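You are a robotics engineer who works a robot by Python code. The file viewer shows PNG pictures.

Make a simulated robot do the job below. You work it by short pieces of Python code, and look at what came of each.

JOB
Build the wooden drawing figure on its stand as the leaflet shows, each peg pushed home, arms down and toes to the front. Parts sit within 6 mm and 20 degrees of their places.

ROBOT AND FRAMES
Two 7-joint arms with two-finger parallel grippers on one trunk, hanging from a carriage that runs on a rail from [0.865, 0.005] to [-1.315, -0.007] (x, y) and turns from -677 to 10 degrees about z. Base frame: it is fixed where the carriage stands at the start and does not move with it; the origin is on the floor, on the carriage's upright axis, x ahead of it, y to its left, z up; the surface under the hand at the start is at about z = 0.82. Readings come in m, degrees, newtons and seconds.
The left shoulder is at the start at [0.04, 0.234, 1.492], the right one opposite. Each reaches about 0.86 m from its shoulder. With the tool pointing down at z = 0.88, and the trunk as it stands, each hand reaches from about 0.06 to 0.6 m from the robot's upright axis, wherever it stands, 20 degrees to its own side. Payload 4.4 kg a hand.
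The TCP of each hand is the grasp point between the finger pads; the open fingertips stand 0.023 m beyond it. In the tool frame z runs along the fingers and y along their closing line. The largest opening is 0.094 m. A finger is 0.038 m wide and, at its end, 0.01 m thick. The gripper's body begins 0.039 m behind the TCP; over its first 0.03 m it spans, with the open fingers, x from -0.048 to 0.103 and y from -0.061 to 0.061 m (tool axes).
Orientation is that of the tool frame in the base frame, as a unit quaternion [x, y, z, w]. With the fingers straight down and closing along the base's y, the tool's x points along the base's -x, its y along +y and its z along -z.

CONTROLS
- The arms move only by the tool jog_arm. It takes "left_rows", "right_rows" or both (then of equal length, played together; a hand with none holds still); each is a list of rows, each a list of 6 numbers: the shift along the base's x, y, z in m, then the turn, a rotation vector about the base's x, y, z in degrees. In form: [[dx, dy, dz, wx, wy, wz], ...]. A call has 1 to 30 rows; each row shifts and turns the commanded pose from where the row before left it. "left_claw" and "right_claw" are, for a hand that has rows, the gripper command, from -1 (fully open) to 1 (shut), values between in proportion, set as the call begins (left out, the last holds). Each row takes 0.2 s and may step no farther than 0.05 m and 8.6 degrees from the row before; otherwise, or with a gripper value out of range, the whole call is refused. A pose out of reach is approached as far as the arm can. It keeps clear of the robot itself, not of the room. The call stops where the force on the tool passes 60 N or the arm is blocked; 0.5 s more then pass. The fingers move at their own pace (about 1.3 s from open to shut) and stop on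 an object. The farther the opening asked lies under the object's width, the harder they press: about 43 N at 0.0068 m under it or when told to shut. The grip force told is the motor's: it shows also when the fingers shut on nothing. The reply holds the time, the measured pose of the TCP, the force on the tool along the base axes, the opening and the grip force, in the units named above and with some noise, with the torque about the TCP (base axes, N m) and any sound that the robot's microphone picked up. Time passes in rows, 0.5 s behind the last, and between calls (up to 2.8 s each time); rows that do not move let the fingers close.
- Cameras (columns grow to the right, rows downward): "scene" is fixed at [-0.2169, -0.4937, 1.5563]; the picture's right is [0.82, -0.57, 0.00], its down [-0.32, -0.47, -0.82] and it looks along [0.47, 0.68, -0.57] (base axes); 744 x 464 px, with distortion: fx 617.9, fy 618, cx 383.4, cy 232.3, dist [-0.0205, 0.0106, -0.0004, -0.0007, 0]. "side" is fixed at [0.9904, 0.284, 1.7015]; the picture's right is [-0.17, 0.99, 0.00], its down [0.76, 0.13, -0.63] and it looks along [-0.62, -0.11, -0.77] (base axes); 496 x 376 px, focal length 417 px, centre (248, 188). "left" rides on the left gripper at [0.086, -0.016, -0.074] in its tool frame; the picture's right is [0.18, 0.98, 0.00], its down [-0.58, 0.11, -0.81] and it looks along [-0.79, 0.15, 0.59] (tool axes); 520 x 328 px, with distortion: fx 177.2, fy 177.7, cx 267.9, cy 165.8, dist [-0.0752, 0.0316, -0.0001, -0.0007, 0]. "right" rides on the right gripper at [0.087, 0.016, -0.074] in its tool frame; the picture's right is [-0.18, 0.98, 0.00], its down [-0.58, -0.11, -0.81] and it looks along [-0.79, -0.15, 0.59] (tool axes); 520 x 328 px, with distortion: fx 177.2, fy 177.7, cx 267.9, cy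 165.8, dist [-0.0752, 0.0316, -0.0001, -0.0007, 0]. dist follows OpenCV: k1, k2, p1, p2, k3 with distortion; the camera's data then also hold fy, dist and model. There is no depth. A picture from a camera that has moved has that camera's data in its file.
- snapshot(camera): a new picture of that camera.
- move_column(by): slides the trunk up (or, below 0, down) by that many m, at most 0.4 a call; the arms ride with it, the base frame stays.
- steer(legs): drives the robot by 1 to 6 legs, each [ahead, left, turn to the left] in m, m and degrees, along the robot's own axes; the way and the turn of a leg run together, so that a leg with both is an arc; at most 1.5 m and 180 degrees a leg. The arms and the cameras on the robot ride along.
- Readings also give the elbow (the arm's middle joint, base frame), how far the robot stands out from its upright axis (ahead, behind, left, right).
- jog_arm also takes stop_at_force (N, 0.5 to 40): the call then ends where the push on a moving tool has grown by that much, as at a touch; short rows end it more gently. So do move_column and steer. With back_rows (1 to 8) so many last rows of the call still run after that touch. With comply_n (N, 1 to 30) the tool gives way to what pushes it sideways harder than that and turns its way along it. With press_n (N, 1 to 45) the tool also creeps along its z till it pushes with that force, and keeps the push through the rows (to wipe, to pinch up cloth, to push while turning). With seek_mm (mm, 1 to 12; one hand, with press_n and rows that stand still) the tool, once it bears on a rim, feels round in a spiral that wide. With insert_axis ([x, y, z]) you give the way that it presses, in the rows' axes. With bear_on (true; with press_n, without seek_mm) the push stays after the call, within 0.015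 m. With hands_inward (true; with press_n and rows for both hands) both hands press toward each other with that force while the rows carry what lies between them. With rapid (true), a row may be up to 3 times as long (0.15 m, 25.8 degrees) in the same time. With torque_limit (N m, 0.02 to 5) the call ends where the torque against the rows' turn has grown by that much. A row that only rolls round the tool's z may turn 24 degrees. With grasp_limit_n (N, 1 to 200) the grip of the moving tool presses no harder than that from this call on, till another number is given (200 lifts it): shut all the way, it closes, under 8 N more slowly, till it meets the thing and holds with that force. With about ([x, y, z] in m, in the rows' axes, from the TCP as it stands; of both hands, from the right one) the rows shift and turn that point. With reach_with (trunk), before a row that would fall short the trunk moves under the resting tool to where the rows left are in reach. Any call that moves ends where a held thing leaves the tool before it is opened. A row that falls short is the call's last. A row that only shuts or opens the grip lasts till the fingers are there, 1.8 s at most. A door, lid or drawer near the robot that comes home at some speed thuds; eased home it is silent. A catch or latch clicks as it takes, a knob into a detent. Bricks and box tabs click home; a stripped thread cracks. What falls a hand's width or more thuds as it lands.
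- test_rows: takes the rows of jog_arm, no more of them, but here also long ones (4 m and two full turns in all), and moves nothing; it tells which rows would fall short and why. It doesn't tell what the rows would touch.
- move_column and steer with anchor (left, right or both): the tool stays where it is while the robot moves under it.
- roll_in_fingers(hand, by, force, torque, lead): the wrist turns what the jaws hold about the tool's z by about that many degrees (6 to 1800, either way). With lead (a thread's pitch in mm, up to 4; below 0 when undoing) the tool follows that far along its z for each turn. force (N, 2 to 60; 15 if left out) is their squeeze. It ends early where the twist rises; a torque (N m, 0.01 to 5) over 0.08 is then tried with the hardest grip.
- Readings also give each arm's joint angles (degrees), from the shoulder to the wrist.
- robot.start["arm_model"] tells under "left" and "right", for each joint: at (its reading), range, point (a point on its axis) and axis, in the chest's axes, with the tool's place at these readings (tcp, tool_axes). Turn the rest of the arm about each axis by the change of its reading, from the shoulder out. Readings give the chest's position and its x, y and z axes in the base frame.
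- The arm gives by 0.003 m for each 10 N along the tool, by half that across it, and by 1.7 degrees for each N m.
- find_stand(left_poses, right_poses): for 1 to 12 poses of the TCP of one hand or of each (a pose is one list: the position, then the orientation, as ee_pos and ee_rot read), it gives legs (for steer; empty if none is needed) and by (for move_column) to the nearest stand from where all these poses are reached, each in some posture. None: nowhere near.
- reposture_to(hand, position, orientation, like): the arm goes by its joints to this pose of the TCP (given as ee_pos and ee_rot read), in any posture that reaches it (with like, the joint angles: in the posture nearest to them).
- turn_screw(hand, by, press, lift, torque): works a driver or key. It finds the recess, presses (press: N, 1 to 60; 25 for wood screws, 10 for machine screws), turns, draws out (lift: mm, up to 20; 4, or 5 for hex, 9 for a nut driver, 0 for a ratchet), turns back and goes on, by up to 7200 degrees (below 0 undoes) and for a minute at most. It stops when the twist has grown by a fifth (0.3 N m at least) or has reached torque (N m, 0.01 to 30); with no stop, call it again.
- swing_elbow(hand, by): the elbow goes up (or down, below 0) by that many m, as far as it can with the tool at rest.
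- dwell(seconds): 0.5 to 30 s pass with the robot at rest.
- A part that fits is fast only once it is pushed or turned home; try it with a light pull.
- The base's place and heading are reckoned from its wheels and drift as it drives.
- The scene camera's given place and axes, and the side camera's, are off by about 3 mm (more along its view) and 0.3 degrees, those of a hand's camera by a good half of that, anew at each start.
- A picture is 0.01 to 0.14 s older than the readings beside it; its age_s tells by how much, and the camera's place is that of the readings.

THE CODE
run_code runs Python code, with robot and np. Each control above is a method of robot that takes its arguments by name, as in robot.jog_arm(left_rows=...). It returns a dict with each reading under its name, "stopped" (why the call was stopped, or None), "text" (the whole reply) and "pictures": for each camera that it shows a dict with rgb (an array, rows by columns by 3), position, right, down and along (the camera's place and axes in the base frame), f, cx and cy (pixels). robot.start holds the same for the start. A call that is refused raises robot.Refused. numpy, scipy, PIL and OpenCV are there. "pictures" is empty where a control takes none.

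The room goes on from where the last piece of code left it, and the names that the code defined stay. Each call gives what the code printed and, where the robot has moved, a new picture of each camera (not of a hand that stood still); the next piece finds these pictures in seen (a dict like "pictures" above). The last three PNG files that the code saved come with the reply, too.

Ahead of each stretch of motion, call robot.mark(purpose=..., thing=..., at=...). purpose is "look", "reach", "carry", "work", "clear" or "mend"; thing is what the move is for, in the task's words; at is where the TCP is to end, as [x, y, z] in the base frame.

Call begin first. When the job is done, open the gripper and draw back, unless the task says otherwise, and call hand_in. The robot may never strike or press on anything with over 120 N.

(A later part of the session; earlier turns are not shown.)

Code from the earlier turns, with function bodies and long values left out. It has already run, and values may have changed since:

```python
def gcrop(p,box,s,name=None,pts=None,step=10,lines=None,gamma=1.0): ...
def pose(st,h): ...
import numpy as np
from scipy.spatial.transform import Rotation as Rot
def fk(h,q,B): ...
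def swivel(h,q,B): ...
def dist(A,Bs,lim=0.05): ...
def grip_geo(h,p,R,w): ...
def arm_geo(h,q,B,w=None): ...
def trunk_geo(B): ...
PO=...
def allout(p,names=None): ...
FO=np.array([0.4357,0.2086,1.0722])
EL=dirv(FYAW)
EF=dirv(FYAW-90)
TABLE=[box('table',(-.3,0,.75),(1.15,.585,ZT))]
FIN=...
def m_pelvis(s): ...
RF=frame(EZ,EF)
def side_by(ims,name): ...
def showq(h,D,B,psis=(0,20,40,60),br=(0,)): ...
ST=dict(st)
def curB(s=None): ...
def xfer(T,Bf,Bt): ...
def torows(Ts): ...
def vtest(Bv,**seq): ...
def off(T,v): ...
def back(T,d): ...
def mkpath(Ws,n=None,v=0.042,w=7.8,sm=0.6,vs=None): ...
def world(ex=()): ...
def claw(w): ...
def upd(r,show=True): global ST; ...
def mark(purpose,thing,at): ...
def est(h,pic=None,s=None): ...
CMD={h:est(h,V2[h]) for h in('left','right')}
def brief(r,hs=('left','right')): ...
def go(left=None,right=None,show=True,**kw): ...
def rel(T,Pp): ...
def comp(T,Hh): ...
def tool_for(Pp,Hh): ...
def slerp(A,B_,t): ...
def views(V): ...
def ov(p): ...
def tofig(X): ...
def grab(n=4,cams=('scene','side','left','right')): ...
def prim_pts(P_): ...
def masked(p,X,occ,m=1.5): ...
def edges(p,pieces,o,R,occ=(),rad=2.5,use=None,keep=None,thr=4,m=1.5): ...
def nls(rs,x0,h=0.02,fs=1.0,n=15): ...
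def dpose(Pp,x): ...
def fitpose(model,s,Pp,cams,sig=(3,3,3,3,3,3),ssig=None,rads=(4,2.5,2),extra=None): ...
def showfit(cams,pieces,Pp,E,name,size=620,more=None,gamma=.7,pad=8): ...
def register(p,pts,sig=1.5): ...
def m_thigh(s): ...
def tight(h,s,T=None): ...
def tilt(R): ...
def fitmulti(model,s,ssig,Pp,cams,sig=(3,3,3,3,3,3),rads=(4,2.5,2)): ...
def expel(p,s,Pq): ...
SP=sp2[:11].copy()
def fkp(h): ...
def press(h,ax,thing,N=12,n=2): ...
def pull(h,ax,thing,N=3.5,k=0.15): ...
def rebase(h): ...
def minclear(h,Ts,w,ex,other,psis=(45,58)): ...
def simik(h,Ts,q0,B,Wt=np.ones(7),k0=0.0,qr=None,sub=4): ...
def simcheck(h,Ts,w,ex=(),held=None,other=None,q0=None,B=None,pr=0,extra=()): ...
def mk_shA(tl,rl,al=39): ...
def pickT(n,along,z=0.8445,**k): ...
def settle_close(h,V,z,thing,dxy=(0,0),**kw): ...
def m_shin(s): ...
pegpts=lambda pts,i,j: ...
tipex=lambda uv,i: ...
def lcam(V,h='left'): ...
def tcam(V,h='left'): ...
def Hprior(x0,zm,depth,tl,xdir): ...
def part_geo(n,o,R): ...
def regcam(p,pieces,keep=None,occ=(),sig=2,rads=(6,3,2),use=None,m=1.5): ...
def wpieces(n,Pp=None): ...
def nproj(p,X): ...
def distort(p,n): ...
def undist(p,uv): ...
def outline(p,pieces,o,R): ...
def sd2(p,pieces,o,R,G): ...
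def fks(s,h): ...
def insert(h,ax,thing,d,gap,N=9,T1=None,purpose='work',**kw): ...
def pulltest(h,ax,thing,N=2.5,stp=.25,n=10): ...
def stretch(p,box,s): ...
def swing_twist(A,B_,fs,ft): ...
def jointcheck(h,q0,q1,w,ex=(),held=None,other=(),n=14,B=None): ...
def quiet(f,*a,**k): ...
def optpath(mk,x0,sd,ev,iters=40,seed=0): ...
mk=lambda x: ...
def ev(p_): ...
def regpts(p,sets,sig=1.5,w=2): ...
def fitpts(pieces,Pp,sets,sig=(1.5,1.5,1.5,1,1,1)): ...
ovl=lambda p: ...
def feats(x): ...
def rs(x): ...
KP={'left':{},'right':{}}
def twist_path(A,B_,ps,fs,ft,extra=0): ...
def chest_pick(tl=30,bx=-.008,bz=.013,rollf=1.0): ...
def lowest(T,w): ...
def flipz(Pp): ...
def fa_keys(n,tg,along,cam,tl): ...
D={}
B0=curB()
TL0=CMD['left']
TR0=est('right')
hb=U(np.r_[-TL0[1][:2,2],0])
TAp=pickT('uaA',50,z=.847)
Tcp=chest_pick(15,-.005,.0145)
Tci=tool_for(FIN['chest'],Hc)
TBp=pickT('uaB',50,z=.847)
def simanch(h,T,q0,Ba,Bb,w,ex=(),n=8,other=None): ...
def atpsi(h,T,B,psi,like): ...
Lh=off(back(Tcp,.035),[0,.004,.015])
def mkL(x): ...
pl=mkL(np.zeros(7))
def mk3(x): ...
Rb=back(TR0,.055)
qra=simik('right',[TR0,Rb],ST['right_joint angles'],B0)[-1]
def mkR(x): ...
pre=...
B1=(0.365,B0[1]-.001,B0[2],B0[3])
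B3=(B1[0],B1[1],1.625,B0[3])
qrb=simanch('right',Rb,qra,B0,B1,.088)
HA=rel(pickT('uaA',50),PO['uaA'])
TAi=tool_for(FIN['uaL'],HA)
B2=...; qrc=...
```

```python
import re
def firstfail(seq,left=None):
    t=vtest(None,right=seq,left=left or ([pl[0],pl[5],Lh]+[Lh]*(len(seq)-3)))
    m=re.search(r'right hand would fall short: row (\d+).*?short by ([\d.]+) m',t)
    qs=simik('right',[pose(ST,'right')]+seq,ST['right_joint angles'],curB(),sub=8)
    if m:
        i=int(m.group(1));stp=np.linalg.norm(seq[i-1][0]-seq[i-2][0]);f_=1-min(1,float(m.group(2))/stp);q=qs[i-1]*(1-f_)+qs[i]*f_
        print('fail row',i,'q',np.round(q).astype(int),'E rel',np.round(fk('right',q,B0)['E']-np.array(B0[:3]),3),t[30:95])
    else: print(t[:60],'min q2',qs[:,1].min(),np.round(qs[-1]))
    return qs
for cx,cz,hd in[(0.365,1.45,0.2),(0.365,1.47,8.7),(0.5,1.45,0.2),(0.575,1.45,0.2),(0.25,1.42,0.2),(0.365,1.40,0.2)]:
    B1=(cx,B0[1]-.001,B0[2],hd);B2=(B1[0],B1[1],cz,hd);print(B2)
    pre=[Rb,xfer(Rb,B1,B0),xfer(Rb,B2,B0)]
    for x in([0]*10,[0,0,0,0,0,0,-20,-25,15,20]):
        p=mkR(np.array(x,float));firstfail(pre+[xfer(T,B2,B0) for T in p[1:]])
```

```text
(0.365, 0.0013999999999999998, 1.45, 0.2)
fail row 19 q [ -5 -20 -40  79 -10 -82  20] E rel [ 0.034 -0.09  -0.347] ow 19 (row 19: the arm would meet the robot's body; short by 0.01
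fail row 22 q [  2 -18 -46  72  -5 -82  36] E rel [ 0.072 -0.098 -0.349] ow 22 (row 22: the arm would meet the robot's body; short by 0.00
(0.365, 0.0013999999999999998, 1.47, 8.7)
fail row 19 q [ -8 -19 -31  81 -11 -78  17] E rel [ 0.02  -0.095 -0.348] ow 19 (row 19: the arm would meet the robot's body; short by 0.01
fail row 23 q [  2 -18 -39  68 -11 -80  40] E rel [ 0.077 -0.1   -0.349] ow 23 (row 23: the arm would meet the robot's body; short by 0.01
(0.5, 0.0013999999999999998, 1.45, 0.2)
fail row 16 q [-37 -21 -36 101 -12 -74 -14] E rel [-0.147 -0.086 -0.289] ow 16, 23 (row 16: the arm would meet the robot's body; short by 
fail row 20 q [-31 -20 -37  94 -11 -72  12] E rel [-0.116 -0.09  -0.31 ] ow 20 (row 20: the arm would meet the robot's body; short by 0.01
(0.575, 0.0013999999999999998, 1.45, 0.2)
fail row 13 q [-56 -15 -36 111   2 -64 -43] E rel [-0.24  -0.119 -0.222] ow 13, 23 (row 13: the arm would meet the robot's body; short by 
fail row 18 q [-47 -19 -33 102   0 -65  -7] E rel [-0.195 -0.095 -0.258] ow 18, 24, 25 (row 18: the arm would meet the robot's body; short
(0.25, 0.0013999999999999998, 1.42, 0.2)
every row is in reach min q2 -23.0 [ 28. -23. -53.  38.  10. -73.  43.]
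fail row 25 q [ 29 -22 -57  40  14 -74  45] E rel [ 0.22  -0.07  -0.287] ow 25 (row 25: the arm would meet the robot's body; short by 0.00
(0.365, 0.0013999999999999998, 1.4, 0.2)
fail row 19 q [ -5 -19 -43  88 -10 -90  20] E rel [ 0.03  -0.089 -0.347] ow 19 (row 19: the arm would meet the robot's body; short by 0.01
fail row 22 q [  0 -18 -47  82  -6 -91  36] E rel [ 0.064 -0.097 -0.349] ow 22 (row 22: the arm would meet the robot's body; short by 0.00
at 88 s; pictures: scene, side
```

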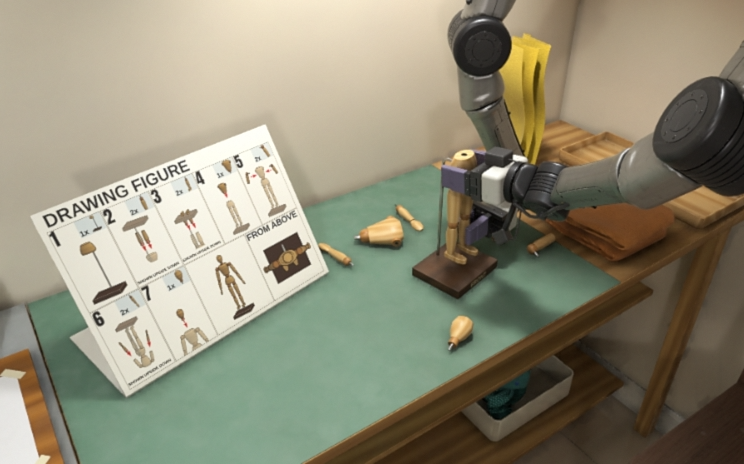

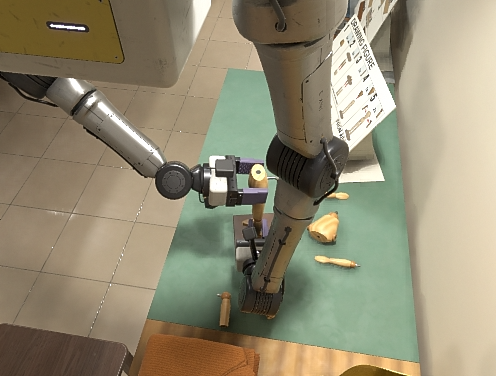

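```python
B1=(0.365,B0[1]-.001,B0[2],B0[3]);B2=(B1[0],B1[1],1.455,B0[3]);B3=(B1[0],B1[1],1.625,B0[3]);DZ=B2[2]-B0[2]
def mkR2(fs=.8,ft=.9,pos=(0.585,0.085,1.045)):
    Ws,tw=twist_path(TR0[1],TAp[1],[(0.51,0.105,1.045),pos],[fs*.45,fs],[ft*.55,ft],0);return mkpath([Rb]+Ws)
pr_=mkR2();qq,_=simcheck('right',pr_,.06,q0=qra,B=B0);print('minq2',qq[:,1].min());Rm=pr_[-1];qm=qq[-1]
print('elbow z',[(ps,round(float(fk('right',atpsi('right',Rm,B0,ps,qm),B0)['E'][2]),3)) for ps in(10,20,30,46,60,70,80,90,100)])
for ps in(60,70,80):
    print('---',ps,np.round(atpsi('right',Rm,B0,ps,qm)))
    qrc=simanch('right',Rm,atpsi('right',Rm,B0,ps,qm),B0,B1,.034)
    p=mkpath([off(Rm,[0,0,DZ]),off(TAp,[0,0,.03]),TAp],vs=[.04,.02]);qq,_=simcheck('right',p,.034,ex=('uaA',),q0=qrc,B=B2);print('    minq2',qq[:,1].min())
    Tl_=off(TAp,[0,0,B3[2]-B2[2]]);Tsb=off(TAi,EL*.05+EF*.03+[0,0,-.04])
    p=mkpath([Tl_,Tsb,off(TAi,EL*.018)]);q5,_=simcheck('right',p,.021,ex=('uaA',),q0=qq[-1],B=B3,held=('uaA',HA));print('    minq2',q5[:,1].min())
```

```text
right n 16 step 0.011 7.6 err 0.0000 maxdq 14 minmargin 0 min|q6| 34 qend [-56 -23 -27 106 -22 -61  -8] psi -0 
    grip (0.0248, 'tip', 'pelvis', 0) arm (0.1, None, None, 0) part (9,) other (0.1, None, None, 0)
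minq2 -22.683239286666787
elbow z [(10, 1.351), (20, 1.326), (30, 1.302), (46, 1.267), (60, 1.243), (70, 1.23), (80, 1.222), (90, 1.217), (100, 1.217)]
--- 60 [-25.   8. -66. 106.  -8. -75.  45.]
 anch right [ -4   2 -53  97  11 -83  33] psi 45 (0.15, None, None) min|q6| 76 margin 25
right n 7 step 0.035 5.7 err 0.0000 maxdq 11 minmargin 4 min|q6| 76 qend [ 10 -19 -54  54  -3 -76  48] psi 45 
    grip (0.024, 'pod', 'shirt', 7) arm (0.1, None, None, 0) part (9,) other (0.1, None, None, 0)
    minq2 -19.41477741617794
right n 16 step 0.031 7.6 err 0.0000 maxdq 7 minmargin 0 min|q6| 76 qend [-12 -23 -20  65  56 -87  49] psi 5 
    grip (0.0345, 'tip', 'pelvis', 16) arm (0.1, None, None, 0) part (0.0439, 'uaA', 'pelvis', 16) other (0.1, None, None, 0)
    minq2 -22.79138731329364
--- 70 [-18.  11. -73. 106.  -5. -76.  53.]
 anch right [  2   6 -60  97  16 -81  41] psi 55 (0.15, None, None) min|q6| 77 margin 29
right n 7 step 0.035 5.7 err 0.0000 maxdq 11 minmargin 6 min|q6| 76 qend [ 14 -17 -61  54   4 -76  52] psi 54 
    grip (0.024, 'pod', 'shirt', 7) arm (0.1, None, None, 0) part (9,) other (0.1, None, None, 0)
    minq2 -17.342333221416254
right n 16 step 0.031 7.6 err 0.0000 maxdq 7 minmargin 3 min|q6| 76 qend [-11 -20 -24  65  60 -84  51] psi 10 
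    grip (0.0345, 'tip', 'pelvis', 16) arm (0.1, None, None, 0) part (0.0439, 'uaA', 'pelvis', 16) other (0.1, None, None, 0)
    minq2 -20.265186226978717
--- 80 [-10.  13. -82. 106.  -2. -76.  62.]
 anch right [  9   9 -68  97  21 -78  49] psi 65 (0.15, None, None) min|q6| 77 margin 32
right n 7 step 0.035 5.7 err 0.0000 maxdq 11 minmargin 7 min|q6| 75 qend [ 18 -16 -69  54  11 -75  57] psi 64 
    grip (0.024, 'pod', 'shirt', 7) arm (0.1, None, None, 0) part (9,) other (0.1, None, None, 0)
    minq2 -15.615988886521848
right n 16 step 0.031 7.6 err 0.0000 maxdq 7 minmargin 7 min|q6| 75 qend [ -8 -16 -32  65  68 -79  53] psi 20 
    grip (0.0345, 'tip', 'pelvis', 16) arm (0.1, None, None, 0) part (0.0439, 'uaA', 'pelvis', 16) other (0.1, None, None, 0)
    minq2 -16.026350078392817
at 88 s; pictures: none, as the robot has not moved
```

```python
def jcheck(h,qa,qb,B,w,ex=(),n=16,other=None,held=None):
    Wd=world(ex)+(other or []);K=lambda x:x[0];bg=ba=(9,);P=[]
    for i,t in enumerate(np.linspace(0,1,n+1)):
        q=np.array(qa)*(1-t)+np.array(qb)*t;f=fk(h,q,B);P.append(f['p']);g_=grip_geo(h,f['p'],f['R'],w)
        if held:g_=g_+part_geo(held[0],*comp((f['p'],f['R']),held[1]))
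        bg=min(bg,dist(g_,Wd+TABLE)+(i,),key=K);ba=min(ba,dist(arm_geo(h,q,B),Wd,.15)+(i,),key=K)
    P=np.array(P);print('jpath len %.3f straight %.3f'%(np.linalg.norm(np.diff(P,axis=0),axis=1).sum(),np.linalg.norm(P[-1]-P[0])),bg,ba);print(np.round(P[::2],3).tolist())
qrb=simanch('right',Rb,qra,B0,B1,.088)
Rh=off(TAp,[0,-.01,.04-DZ])
for ps in(65,80):
    qh=atpsi('right',Rh,B1,ps,np.array([15,-15,-70,55,10,-75,55]));print(np.round(qh));jcheck('right',qrb,qh,B1,.088)
    p=mkpath([off(Rh,[0,0,DZ]),TAp],vs=[.02]);qq,_=simcheck('right',p,.034,ex=('uaA',),q0=qh,B=B2);print('    minq2',qq[:,1].min())
    p=mkpath([Tl_,Tsb,off(TAi,EL*.018)]);q5,_=simcheck('right',p,.021,ex=('uaA',),q0=qq[-1],B=B3,held=('uaA',HA));print('    minq2',q5[:,1].min())
for fs,ft in((.55,.75),(.5,.9),(.4,1.0)):
    pr_=mkR2(fs,ft,(0.575,0.10,1.045));qq,_=simcheck('right',pr_,.06,q0=qra,B=B0);print('minq2',qq[:,1].min());Rm=pr_[-1];qm=qq[-1]
    print('elbow z',[(ps,round(float(fk('right',atpsi('right',Rm,B0,ps,qm),B0)['E'][2]),3)) for ps in(10,20,30,46,60,70,80,90,100)])
    qrc=simanch('right',Rm,atpsi('right',Rm,B0,80,np.array([0,10,-80,100,20,-50,50])),B0,B1,.034)
    p=mkpath([off(Rm,[0,0,DZ]),off(TAp,[0,0,.03]),TAp],vs=[.04,.02]);qq,_=simcheck('right',p,.034,ex=('uaA',),q0=qrc,B=B2);print('    minq2',qq[:,1].min())
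    p=mkpath([Tl_,Tsb,off(TAi,EL*.018)]);q5,_=simcheck('right',p,.021,ex=('uaA',),q0=qq[-1],B=B3,held=('uaA',HA));print('    minq2',q5[:,1].min())
```

```text
anch right [ -15    6  -51   82   90  -51 -113] psi 47 (0.15, None, None) min|q6| 43 margin 29
[ 18. -11. -71.  67.  14. -84.  59.]
jpath len 0.231 straight 0.202 (-0.0106, 'tip', 'pelvis', 8) (0.1231, 'wrist', 'pelvis', 8)
[[0.452, 0.149, 1.052], [0.455, 0.163, 1.044], [0.464, 0.173, 1.034], [0.478, 0.178, 1.023], [0.499, 0.179, 1.013], [0.528, 0.177, 1.005], [0.564, 0.174, 1.002], [0.605, 0.169, 1.007], [0.651, 0.165, 1.021]]
right n 4 step 0.015 0.0 err 0.0000 maxdq 5 minmargin 8 min|q6| 75 qend [ 19 -15 -71  54  14 -75  58] psi 66 
    grip (0.024, 'pod', 'shirt', 4) arm (0.1, None, None, 0) part (9,) other (0.1, None, None, 0)
    minq2 -15.224963193592897
right n 16 step 0.031 7.6 err 0.0000 maxdq 7 minmargin 8 min|q6| 75 qend [ -8 -15 -34  65  70 -78  54] psi 23 
    grip (0.0345, 'tip', 'pelvis', 16) arm (0.1, None, None, 0) part (0.0439, 'uaA', 'pelvis', 16) other (0.1, None, None, 0)
    minq2 -15.224963193592897
[ 26.  -9. -82.  67.  25. -81.  68.]
jpath len 0.233 straight 0.202 (-0.0106, 'tip', 'pelvis', 8) (0.1222, 'wrist', 'pelvis', 8)
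[[0.452, 0.149, 1.052], [0.455, 0.166, 1.048], [0.462, 0.178, 1.041], [0.474, 0.183, 1.031], [0.494, 0.184, 1.021], [0.522, 0.182, 1.013], [0.559, 0.177, 1.008], [0.602, 0.171, 1.01], [0.651, 0.165, 1.021]]
right n 4 step 0.015 0.0 err 0.0000 maxdq 5 minmargin 9 min|q6| 72 qend [ 25 -14 -83  54  24 -72  65] psi 81 
    grip (0.024, 'pod', 'shirt', 4) arm (0.1, None, None, 0) part (9,) other (0.1, None, None, 0)
    minq2 -13.825205377893566
right n 16 step 0.031 7.6 err 0.0000 maxdq 7 minmargin 9 min|q6| 69 qend [ -3  -9 -46  65  82 -69  56] psi 38 
    grip (0.0345, 'tip', 'pelvis', 16) arm (0.1, None, None, 0) part (0.0439, 'uaA', 'pelvis', 16) other (0.1, None, None, 0)
    minq2 -13.825205377893566
right n 13 step 0.013 7.5 err 0.0000 maxdq 14 minmargin 14 min|q6| 36 qend [-49  -9 -32 105   9 -62 -21] psi 15 
    grip (0.0248, 'tip', 'pelvis', 0) arm (0.1, None, None, 0) part (9,) other (0.1, None, None, 0)
minq2 -9.486794594918175
elbow z [(10, 1.337), (20, 1.316), (30, 1.295), (46, 1.265), (60, 1.245), (70, 1.234), (80, 1.227), (90, 1.223), (100, 1.223)]
 anch right [ 13  15 -74  96  39 -55  31] psi 73 (0.15, None, None) min|q6| 53 margin 38
right n 9 step 0.020 7.6 err 0.0000 maxdq 8 minmargin 8 min|q6| 55 qend [ 20 -15 -73  54  15 -75  59] psi 68 
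    grip (0.024, 'pod', 'shirt', 9) arm (0.1, None, None, 0) part (9,) other (0.1, None, None, 0)
    minq2 -14.965078829566966
right n 16 step 0.031 7.6 err 0.0000 maxdq 7 minmargin 8 min|q6| 74 qend [ -7 -14 -35  65  71 -76  54] psi 25 
    grip (0.0345, 'tip', 'pelvis', 16) arm (0.1, None, None, 0) part (0.0439, 'uaA', 'pelvis', 16) other (0.1, None, None, 0)
    minq2 -14.965078829566966
right n 14 step 0.011 7.8 err 0.0000 maxdq 13 minmargin 14 min|q6| 36 qend [-48  -9 -31 104  16 -62 -10] psi 15 
    grip (0.0248, 'tip', 'pelvis', 0) arm (0.1, None, None, 0) part (9,) other (0.1, None, None, 0)
minq2 -8.71116141504875
elbow z [(10, 1.333), (20, 1.312), (30, 1.292), (46, 1.265), (60, 1.245), (70, 1.235), (80, 1.228), (90, 1.225), (100, 1.225)]
 anch right [ 14  16 -76  95  44 -49  43] psi 75 (0.15, None, None) min|q6| 48 margin 39
right n 9 step 0.020 7.5 err 0.0000 maxdq 8 minmargin 9 min|q6| 49 qend [ 23 -14 -79  54  21 -73  63] psi 77 
    grip (0.024, 'pod', 'shirt', 9) arm (0.1, None, None, 0) part (9,) other (0.1, None, None, 0)
    minq2 -14.127899712406863
right n 16 step 0.031 7.6 err 0.0000 maxdq 7 minmargin 9 min|q6| 71 qend [ -4 -11 -42  65  78 -72  56] psi 33 
    grip (0.0345, 'tip', 'pelvis', 16) arm (0.1, None, None, 0) part (0.0439, 'uaA', 'pelvis', 16) other (0.1, None, None, 0)
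    minq2 -14.127899712406863
right n 15 step 0.011 7.6 err 0.0000 maxdq 12 minmargin 20 min|q6| 38 qend [-44  -3 -33 103  29 -60  -2] psi 21 
    grip (0.0248, 'tip', 'pelvis', 0) arm (0.1, None, None, 0) part (9,) other (0.1, None, None, 0)
minq2 -3.290794893721913
elbow z [(10, 1.324), (20, 1.305), (30, 1.287), (46, 1.262), (60, 1.245), (70, 1.236), (80, 1.231), (90, 1.228), (100, 1.229)]
 anch right [ 16  18 -79  93  56 -39  45] psi 79 (0.15, None, None) min|q6| 38 margin 41
right n 10 step 0.017 7.5 err 0.0000 maxdq 7 minmargin 9 min|q6| 39 qend [ 27 -14 -86  54  27 -72  67] psi 85 
    grip (0.024, 'pod', 'shirt', 10) arm (0.1, None, None, 0) part (9,) other (0.1, None, None, 0)
    minq2 -13.68450148299399
right n 16 step 0.031 7.6 err 0.0000 maxdq 7 minmargin 9 min|q6| 67 qend [ -1  -8 -49  65  84 -67  56] psi 41 
    grip (0.0345, 'tip', 'pelvis', 16) arm (0.1, None, None, 0) part (0.0439, 'uaA', 'pelvis', 16) other (0.1, None, None, 0)
    minq2 -13.68450148299399
at 88 s; pictures: none, as the robot has not moved
```

```python
L1=off(TL0,hb*.04+[0,0,.003])
fr=[0,0,.12,.4,.72,.92,1]
pL=[(TL0[0]+(L1[0]-TL0[0])*f,TL0[1]) for f in fr];pR=[(TR0[0]+(Rb[0]-TR0[0])*f,TR0[1]) for f in fr]
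simcheck('left',pL,.031,ex=('shinB',));simcheck('right',pR,.082)
print(robot.test_rows(left_rows=torows(pL),right_rows=torows(pR))['text'])
mark('clear','shin and pelvis',L1[0])
r=go(left=pL,right=pR,left_claw=claw(.031),right_claw=claw(.082))
V29=grab(4)
for h in('left','right'):
    e=est(h,V29[h]);print(h,e[0]-CMD[h][0],np.degrees(Rot.from_matrix(e[1]@CMD[h][1].T).as_rotvec()),fkp(h)-e[0]);CMD[h]=e
```

```text
left n 6 step 0.013 0.0 err 0.0032 maxdq 1 minmargin 7 min|q6| 104 qend [ -14   13  -30   47   45 -108   17] psi 32 
    grip (0.0149, 'tip', 'rod', 0) arm (0.0218, 'wrist', 'shirt', 6) part (9,) other (0.1, None, None, 0)
right n 6 step 0.018 0.0 err 0.0012 maxdq 3 minmargin 22 min|q6| 40 qend [ -35    7  -55   80   91  -42 -133] psi 52 
    grip (0.0071, 'tip', 'pelvis', 0) arm (0.1, None, None, 0) part (9,) other (0.1, None, None, 0)
every row is in reach
t 90.5 stopped: None
  left [0.5095, 0.2238, 0.9096] cmd [0.5063 0.2249 0.9087] dR [-0.4  0.1  0. ] F [0.2, -0.2, -0.3] T [0.01, 0.0, -0.01] w 0.0308 0.0 
      q [-13.9, 12.5, -30.0, 46.6, 44.6, -107.9, 16.8] E [0.5519, 0.3043, 1.2249] psi 32.3
  right [0.4503, 0.1455, 1.0452] cmd [0.4517 0.1494 1.0519] dR [-1.  -0.5 -0.6] F [-0.5, 0.2, -0.5] T [0.02, 0.02, 0.02] w 0.082 0.1 
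      q [-35.7, 6.6, -53.9, 78.8, 90.8, -41.7, -134.8] E [0.4126, -0.2494, 1.2756] psi 50.7
  left joints allow a turn about the tool's z of: [190.0, -170.0] | right joints allow a turn about the tool's z of: [310.0, -30.0] | stands out: [0.258, 0.244, 0.375, 0.331] | chest position: [0.575, 0.0025, 1.5886]
left [ 0.003  -0.0009  0.0016] [-0.4208  0.0549  0.0552] [ 0.0009 -0.0004 -0.0021]
right [-0.0008 -0.0037 -0.0071] [-0.9985 -0.54   -0.6007] [ 0.001   0.0007 -0.0013]
at 91 s; pictures: scene, right, left, side
```

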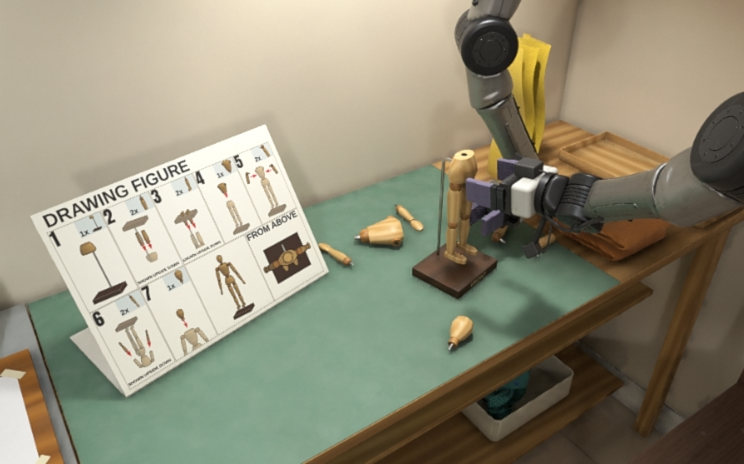

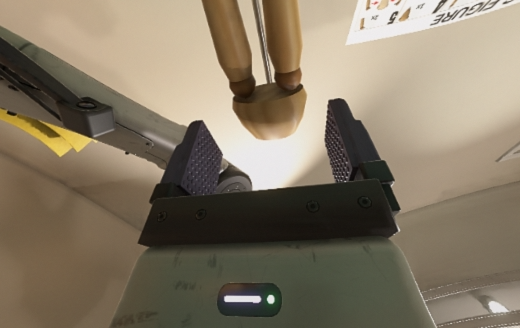

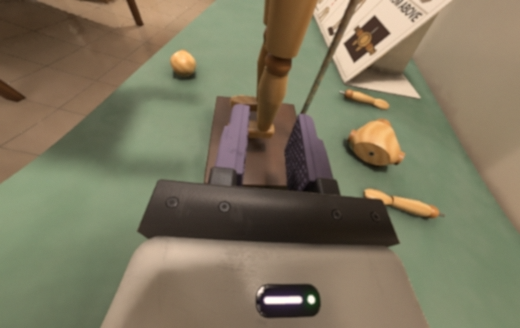

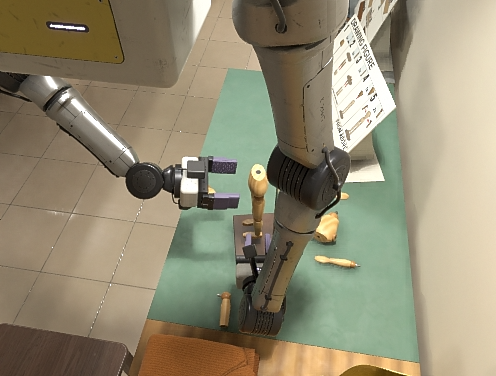

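```python
def figlines(p,names=None): return allout(p,names or placed)+outline(p,m_pelvis(SP),FO,RF)
placed=['thighA','thighB','shinA','shinB']
s,d,l,r=views(V29)
side_by([gcrop(s,(405,140,505,300),5.5,lines=figlines(s),step=0),gcrop(s,(405,140,505,300),5.5,step=0),gcrop(d,(230,155,290,245),9,lines=figlines(d),step=0)],'a.png')
def mkL(x):
    L1=CMD['left'];L2=(L1[0]+np.array([.006,.05,.018])+x[:3],slerp(L1[1],Lh[1],.2+x[3]))
    L3=(np.array([.475,.345,.928])+x[4:7],slerp(L1[1],Lh[1],.6))
    return mkpath([L1,L2,L3,Lh],vs=[.035,.042,.042],n=14)
pl=mkL(np.zeros(7))
Ws,tw=twist_path(CMD['right'][1],TAp[1],[(0.51,0.115,1.045),(0.575,0.11,1.045)],[.5*.45,.5],[.9*.55,.9],0);pr_=mkpath([CMD['right']]+Ws,n=14)
qr,_=simcheck('right',pr_,.082);print(qr[:,1].min())
og=[arm_geo('right',q,curB())+grip_geo('right',*T,.08) for q,T in zip(qr,pr_)]
ql,_=simcheck('left',pl,.088,other=og)
print(robot.test_rows(left_rows=torows(pl),right_rows=torows(pr_))['text'])
```

```text
right n 14 step 0.011 7.8 err 0.0017 maxdq 13 minmargin 11 min|q6| 36 qend [-49 -12 -30 103  13 -62 -12] psi 12 
    grip (0.0315, 'tip', 'pelvis', 0) arm (0.1, None, None, 0) part (9,) other (0.1, None, None, 0)
-11.643497682061165
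left n 14 step 0.021 7.2 err 0.0024 maxdq 10 minmargin 7 min|q6| 35 qend [-55  30 -26  82 -22 -35  34] psi 38 
    grip (0.0229, 'tip', 'shinB', 4) arm (0.0188, 'wrist', 'shirt', 0) part (9,) other (0.0657, 'cam', 'tip', 2)
every row is in reach
at 91 s; pictures: scene, side, a.png
```

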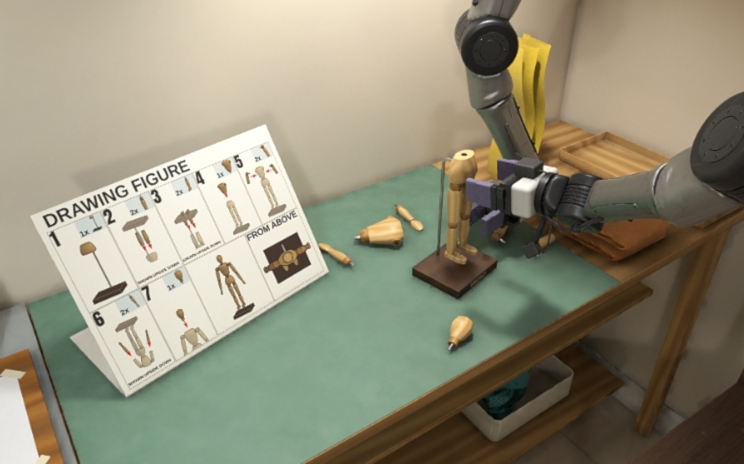

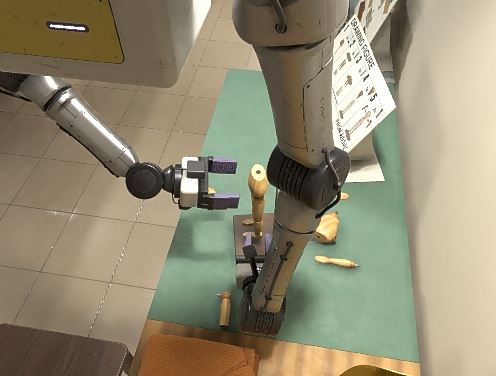

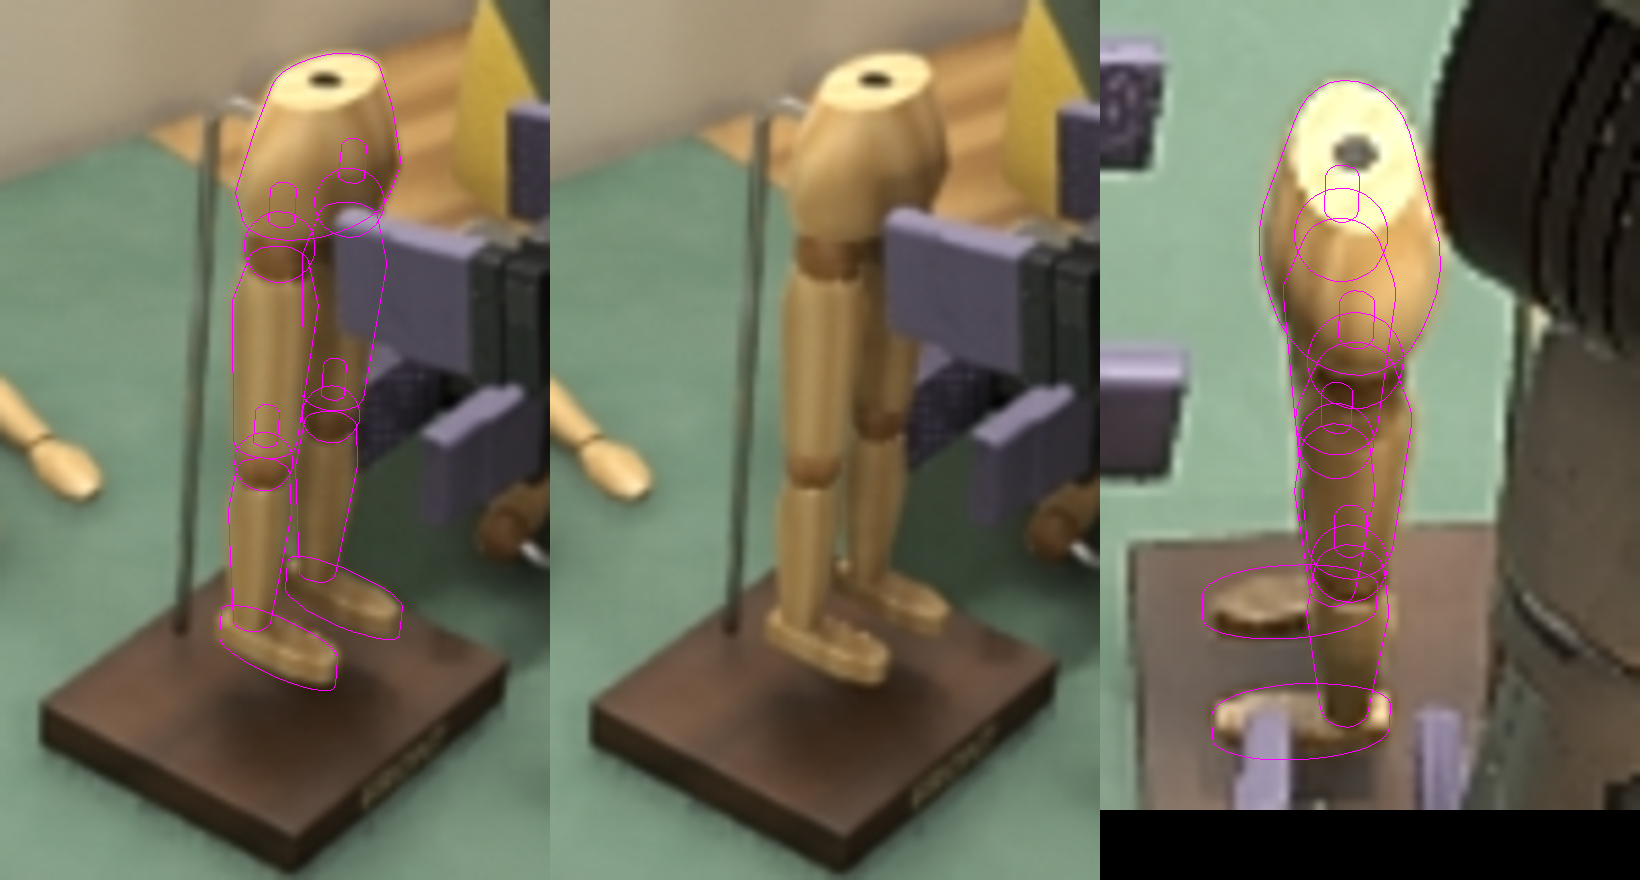

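```python
mark('reach','chest',Tcp[0])
r=go(left=pl,right=pr_,left_claw=claw(.088),right_claw=claw(.036))
V30=grab(4)
for h in('left','right'):
    e=est(h,V30[h]);print(h,e[0]-CMD[h][0],np.degrees(Rot.from_matrix(e[1]@CMD[h][1].T).as_rotvec()),fkp(h)-e[0])
qm=np.array(ST['right_joint angles']);Rm=CMD['right']
print('elbow z',[(ps,round(float(fk('right',atpsi('right',Rm,B0,ps,qm),B0)['E'][2]),3)) for ps in(10,20,30,46,60,70,80,90,100)],fk('right',qm,B0)['E'])
l=lcam(V30);gcrop(l,(0,0,520,328),3,'a.png',lines=allout(l,['chest','faA']),step=20)
```

```text
t 94.2 stopped: None
  left [0.3989, 0.3609, 0.9037] cmd [0.4014 0.3619 0.9058] dR [-0.1 -0.1  0. ] F [-0.2, -0.1, 0.5] T [0.0, -0.01, -0.01] w 0.0872 0.1 
      q [-54.5, 30.0, -26.4, 81.5, -21.8, -34.3, 34.2] E [0.3594, 0.4158, 1.3747] psi 38.2
  right [0.5752, 0.1108, 1.0431] cmd [0.575 0.11  1.045] dR [ 0.2  0.  -0. ] F [0.1, -0.2, 0.4] T [0.03, 0.04, -0.02] w 0.0361 0.1 
      q [-44.2, -4.7, -36.7, 103.0, 15.0, -59.6, -2.1] E [0.376, -0.1844, 1.3062] psi 23.4
  left joints allow a turn about the tool's z of: [290.0, -170.0] | right joints allow a turn about the tool's z of: [0.0, -320.0] | stands out: [0.258, 0.293, 0.489, 0.297] | chest position: [0.575, 0.0025, 1.5893]
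left [-0.0027 -0.0004 -0.0013] [-0.189  -0.089   0.0002] [ 0.0022 -0.0007 -0.0009]
right [ 0.0002  0.002  -0.0011] [0.267  0.1123 0.0154] [ 0.0001 -0.0011  0.0004]
elbow z [(10, 1.334), (20, 1.313), (30, 1.293), (46, 1.264), (60, 1.244), (70, 1.233), (80, 1.226), (90, 1.222), (100, 1.223)] [ 0.3744 -0.1834  1.3046]
at 94 s; pictures: scene, right, left, side, a.png
```

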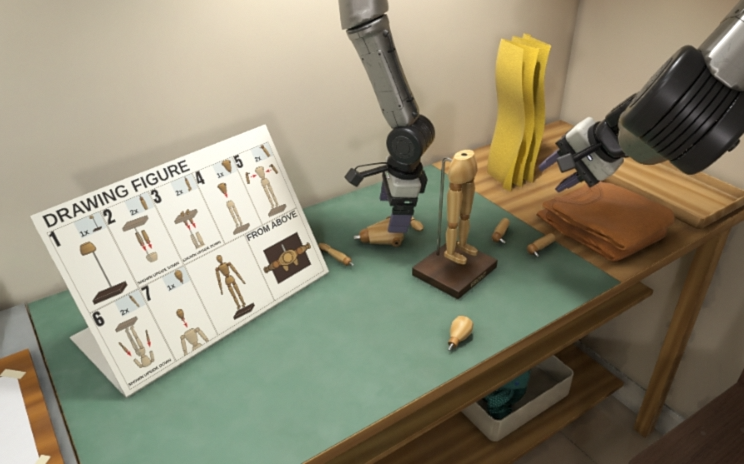

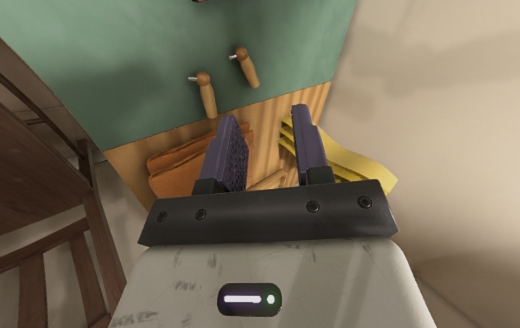

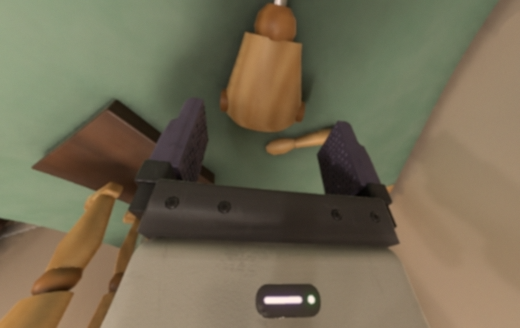

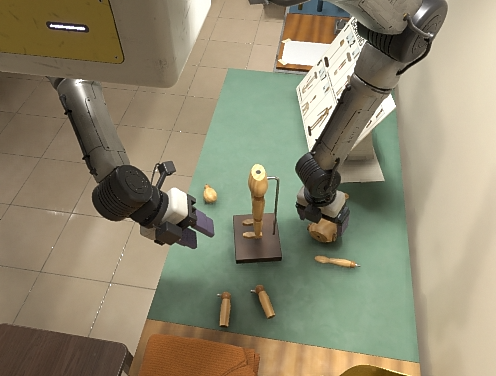

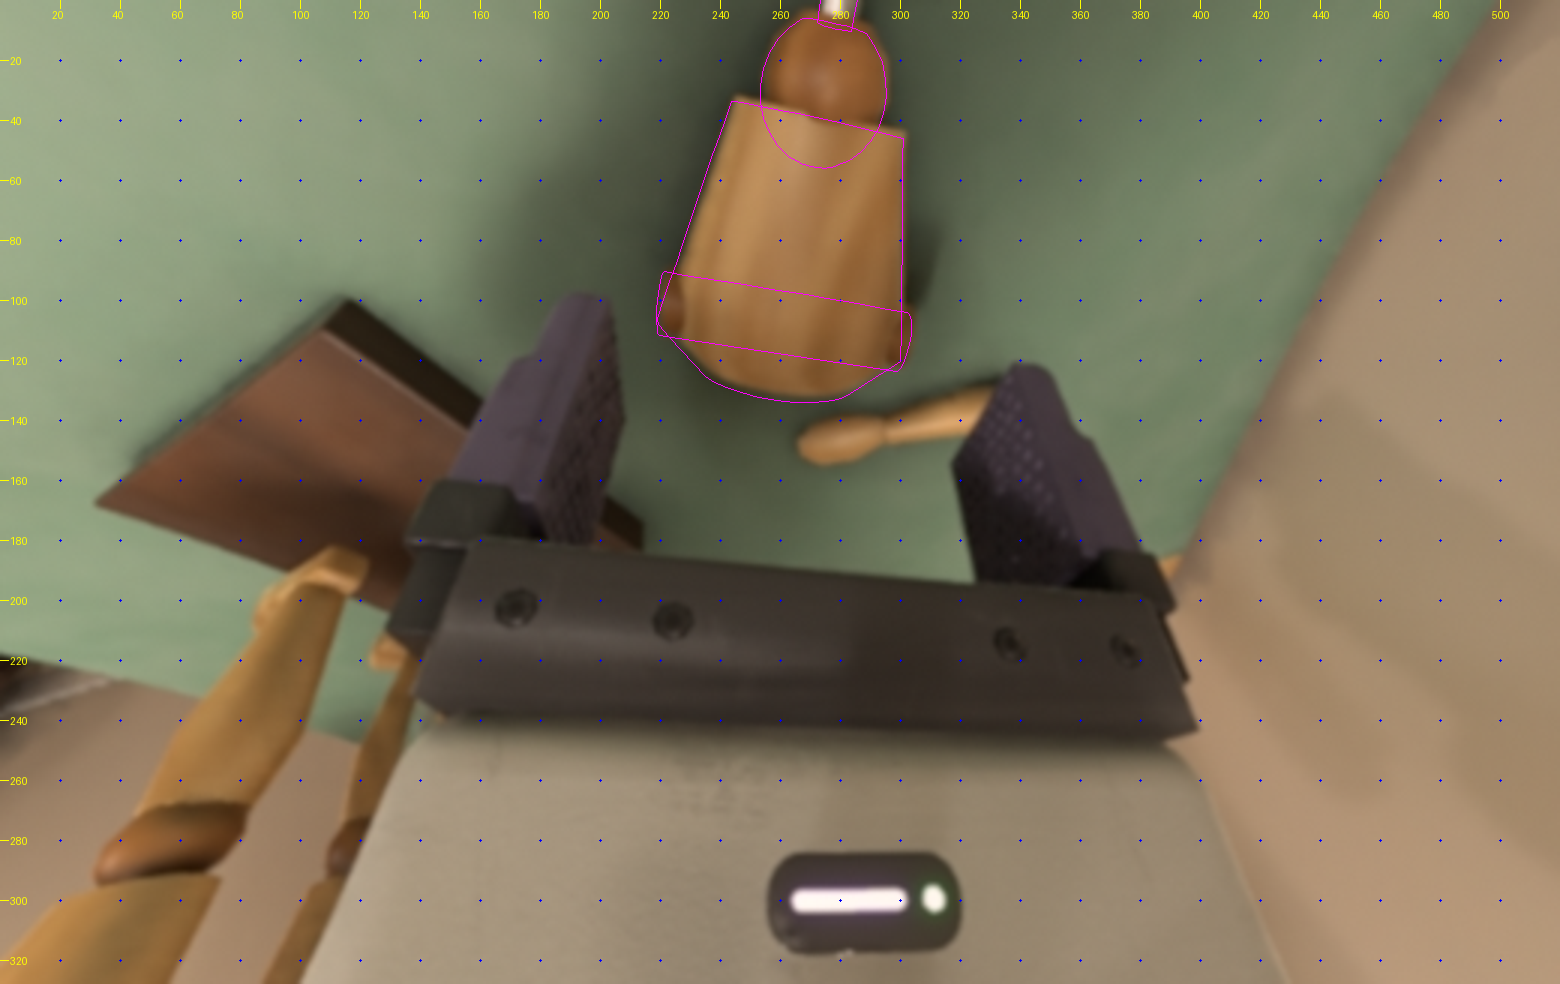

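```python
mark('reach','upper arm',TAp[0])
r=upd(robot.swing_elbow(hand='right',by=-0.076),False);brief(r)
print(r['text'].split('\n')[-1])
ps=swivel('right',np.array(ST['right_joint angles']),curB())
if 55<ps<95:
    mark('reach','chest',Tcp[0])
    r=upd(robot.steer(legs=[[-0.21,0,0]],anchor='both'),False);brief(r);print(curB())
    ql=np.array(ST['left_joint angles']);T=est('left')
    print('elbow z',[(ps,round(float(fk('left',atpsi('left',T,curB(),ps,ql),curB())['E'][2]),3)) for ps in(50,40,30,20,10,0,-10,-20)],fk('left',ql,curB())['E'])
```

```text
t 95.7 stopped: None
  left [0.3991, 0.3611, 0.9038] cmd [0.4014 0.3619 0.9058] dR [-0.2 -0.2 -0.1] F [-0.9, -0.2, -0.3] T [0.01, 0.01, -0.01] w 0.0872 0.1 
      q [-54.5, 30.1, -26.4, 81.6, -21.7, -34.4, 34.2] E [0.3594, 0.4158, 1.3747] psi 38.2
  right [0.5748, 0.1123, 1.0454] cmd [0.575 0.11  1.045] dR [ 0.2  0.  -0. ] F [0.2, -0.1, 0.3] T [-0.01, 0.0, 0.0] w 0.0361 0.0 
      q [-18.3, 14.7, -70.4, 103.0, 14.2, -49.6, 41.9] E [0.5064, -0.2987, 1.2374] psi 68.1
  stands out: [0.258, 0.293, 0.489, 0.367] | chest position: [0.5749, 0.0026, 1.5892]
chest axes: [[1.0, 0.0036, -0.0002], [-0.0036, 1.0, 0.0001], [0.0002, -0.0001, 1.0]]
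t 100.6 stopped: None
  left [0.3964, 0.3628, 0.9041] cmd [0.4014 0.3619 0.9058] dR [-0.1 -0.1  0.2] F [-0.4, -1.0, 0.0] T [-0.03, 0.0, 0.01] w 0.0872 0.0 
      q [-34.6, 37.0, -31.0, 91.4, 3.2, -54.0, 19.0] E [0.2446, 0.4486, 1.3228] psi 46.0
  right [0.5716, 0.1123, 1.0445] cmd [0.575 0.11  1.045] dR [0.4 0.1 0.3] F [-0.2, -0.9, 1.4] T [0.02, 0.02, 0.02] w 0.0361 0.1 
      q [4.7, 11.2, -63.4, 94.0, 40.2, -56.6, 33.5] E [0.4457, -0.2767, 1.219] psi 60.4
  stands out: [0.296, 0.196, 0.53, 0.351] | chest position: [0.3617, 0.0016, 1.5886]
(0.3617, 0.0016, 1.5886, np.float64(0.372417322016841))
elbow z [(50, 1.322), (40, 1.317), (30, 1.311), (20, 1.304), (10, 1.297), (0, 1.29), (-10, 1.283), (-20, 1.277)] [0.2455 0.4478 1.3192]
at 101 s; pictures: scene, right, left, side
```

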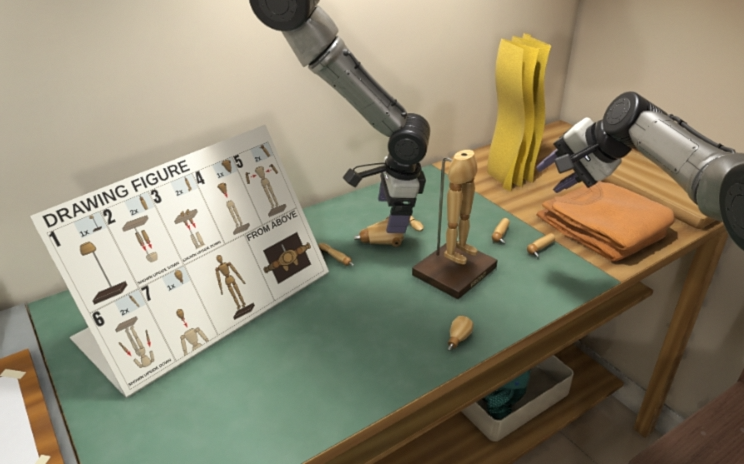

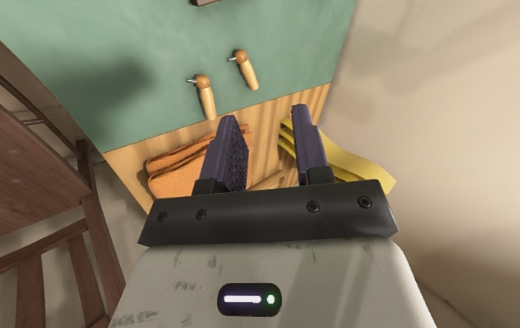

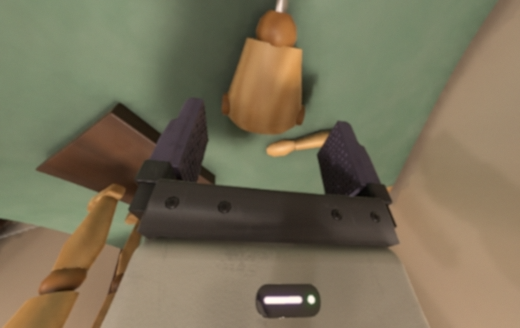

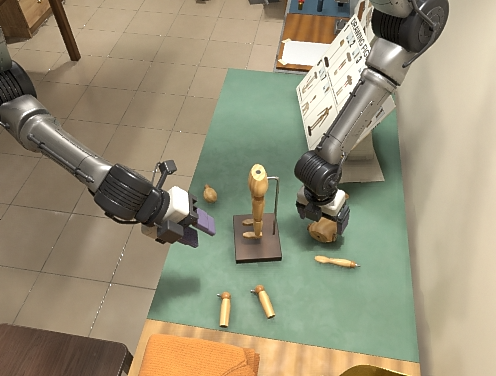

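```python
V31=grab(3)
for h in('left','right'): CMD[h]=est(h,V31[h])
B1=curB();B2=(B1[0],B1[1],1.45,B1[3]);B3=(B1[0],B1[1],1.625,B1[3]);DZ=B2[2]-B1[2]
ql=np.array(ST['left_joint angles']);Lh=CMD['left']
for ps in(20,10,0,-10):
    q=atpsi('left',Lh,B1,ps,ql);print(ps,dist(arm_geo('left',q,B1),world(),.1));simanch('left',Lh,q,B1,B2,.088)
Rm=CMD['right'];R2=off(Rm,[0,0,DZ]);print(dist(grip_geo('right',*R2,.036),world()+TABLE,.1),dist(arm_geo('right',ST['right_joint angles'],B2),world()+TABLE,.2))
print(dist(trunk_geo(B2),world(),.3))
for roll in(0,4):
    TAp=pickT('uaA',50,z=.847,roll=roll);print(TAp[1][:,2])
    p=mkpath([R2,off(TAp,[0,0,.025]),TAp],vs=[.04,.02]);qq,_=simcheck('right',p,.036,ex=('uaA',),B=B2);print('    minq2',qq[:,1].min())
    print(vtest(B2,right=p[1:]))
```

```text
20 (0.0295, 'wrist', 'rod')
 anch left [-56  26  -2 121   4 -71  -4] psi 23 (0.0285, 'wrist', 'rod') min|q6| 57 margin 10
10 (0.0336, 'wcable', 'rod')
 anch left [-55  18   4 121   3 -72 -14] psi 12 (0.0336, 'wcable', 'rod') min|q6| 57 margin 11
0 (0.0305, 'wcable', 'rod')
 anch left [-54   9  10 121   2 -72 -25] psi 1 (0.0304, 'wcable', 'rod') min|q6| 57 margin 12
-10 (0.0291, 'wcable', 'rod')
 anch left [-52   1  16 121   1 -72 -35] psi -9 (0.029, 'wcable', 'rod') min|q6| 56 margin 14
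(0.049, 'tip', 'table') (0.1369, 'wrist', 'shirt')
(0.2064, 'trunk', 'pelvis')
[ 0.  0. -1.]
right n 9 step 0.019 7.3 err 0.0013 maxdq 8 minmargin 8 min|q6| 57 qend [ 18 -15 -68  55  11 -76  56] psi 62 
    grip (0.024, 'pod', 'shirt', 9) arm (0.1, None, None, 0) part (9,) other (0.1, None, None, 0)
    minq2 -15.431272550068472
every row is in reach
[ 0.0117 -0.0688 -0.9976]
right n 9 step 0.018 7.8 err 0.0013 maxdq 9 minmargin 6 min|q6| 57 qend [ 18 -17 -69  52   9 -78  58] psi 63 
    grip (0.0231, 'pod', 'shirt', 9) arm (0.1, None, None, 0) part (9,) other (0.1, None, None, 0)
    minq2 -17.491775928745103
every row is in reach
at 101 s; pictures: scene, side
```

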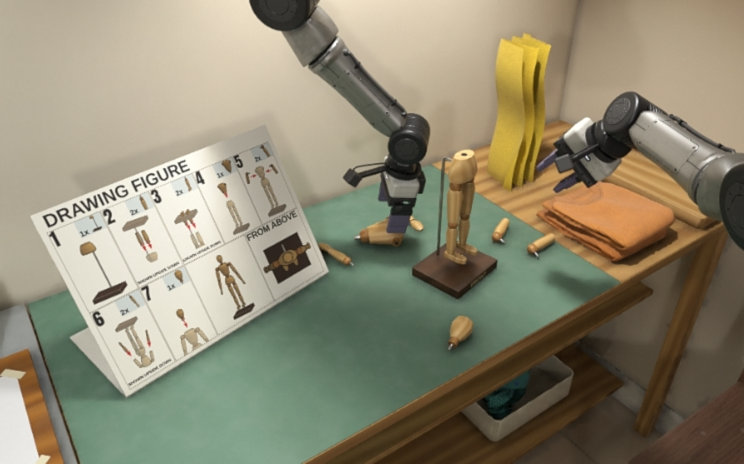

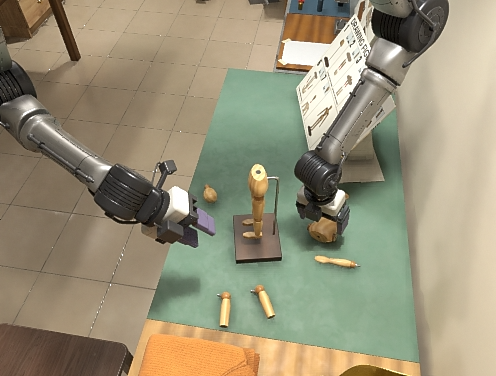

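```python
mark('reach','chest',Tcp[0])
r=upd(robot.swing_elbow(hand='left',by=-0.029),False);brief(r)
ql=np.array(ST['left_joint angles']);ps=swivel('left',ql,curB())
TAp=pickT('uaA',50,z=.847,roll=-3)
if -10<ps<22:
    mark('reach','upper arm',TAp[0])
    r=upd(robot.move_column(by=float(DZ),anchor='left'),False);brief(r);print(curB())
V32=grab(5)
for h in('left','right'): CMD[h]=est(h,V32[h]);print(h,CMD[h][0],fkp(h))
l=lcam(V32);r_=lcam(V32,'right')
side_by([gcrop(l,(200,0,340,170),6,lines=allout(l,['chest','faB'])),gcrop(r_,(100,0,330,200),4,lines=allout(r_,['uaA','uaB']))],'a.png')
```

```text
t 102.2 stopped: None
  left [0.3962, 0.3632, 0.9042] cmd [0.3964 0.3626 0.9032] dR [-0.2  0.1  0.1] F [-0.1, 0.9, 0.8] T [-0.04, -0.02, -0.03] w 0.0872 0.1 
      q [-41.7, 11.6, 2.1, 91.4, -1.0, -54.6, -18.2] E [0.1795, 0.3131, 1.2937] psi 6.3
  right [0.5714, 0.1124, 1.0446] cmd [0.571  0.1117 1.0445] dR [0. 0. 0.] F [0.2, -0.2, 0.0] T [-0.03, 0.01, 0.01] w 0.0361 0.1 
      q [4.8, 11.2, -63.4, 94.0, 40.2, -56.5, 33.5] E [0.447, -0.2778, 1.2171] psi 60.4
  stands out: [0.296, 0.256, 0.42, 0.351] | chest position: [0.3615, 0.0017, 1.5888]
t 104.8 stopped: None
  left [0.3961, 0.3614, 0.9044] cmd [0.3964 0.3626 0.9032] dR [ 0. -0. -0.] F [0.1, 0.0, -0.3] T [-0.04, 0.02, -0.03] w 0.0872 0.0 
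      q [-55.1, 14.3, 6.5, 121.5, 2.9, -71.9, -18.1] E [0.1202, 0.3313, 1.2174] psi 8.1
  right [0.5709, 0.112, 0.9054] cmd [0.571  0.1117 1.0445] dR [ 0.  -0.1 -0. ] F [-0.3, 0.6, 1.1] T [0.01, -0.01, -0.03] w 0.0361 0.0 
      q [4.7, 11.2, -63.3, 94.0, 40.2, -56.6, 33.5] E [0.4459, -0.2769, 1.079] psi 60.3
  stands out: [0.296, 0.311, 0.42, 0.352] | chest position: [0.3606, 0.0019, 1.4507]
(0.3606, 0.0019, 1.4507, np.float64(0.372417322016841))
left [0.3958 0.3612 0.9049] [0.3954 0.3612 0.9044]
right [0.5709 0.1116 0.9057] [0.5713 0.1123 0.9057]
at 105 s; pictures: scene, right, side, a.png
```

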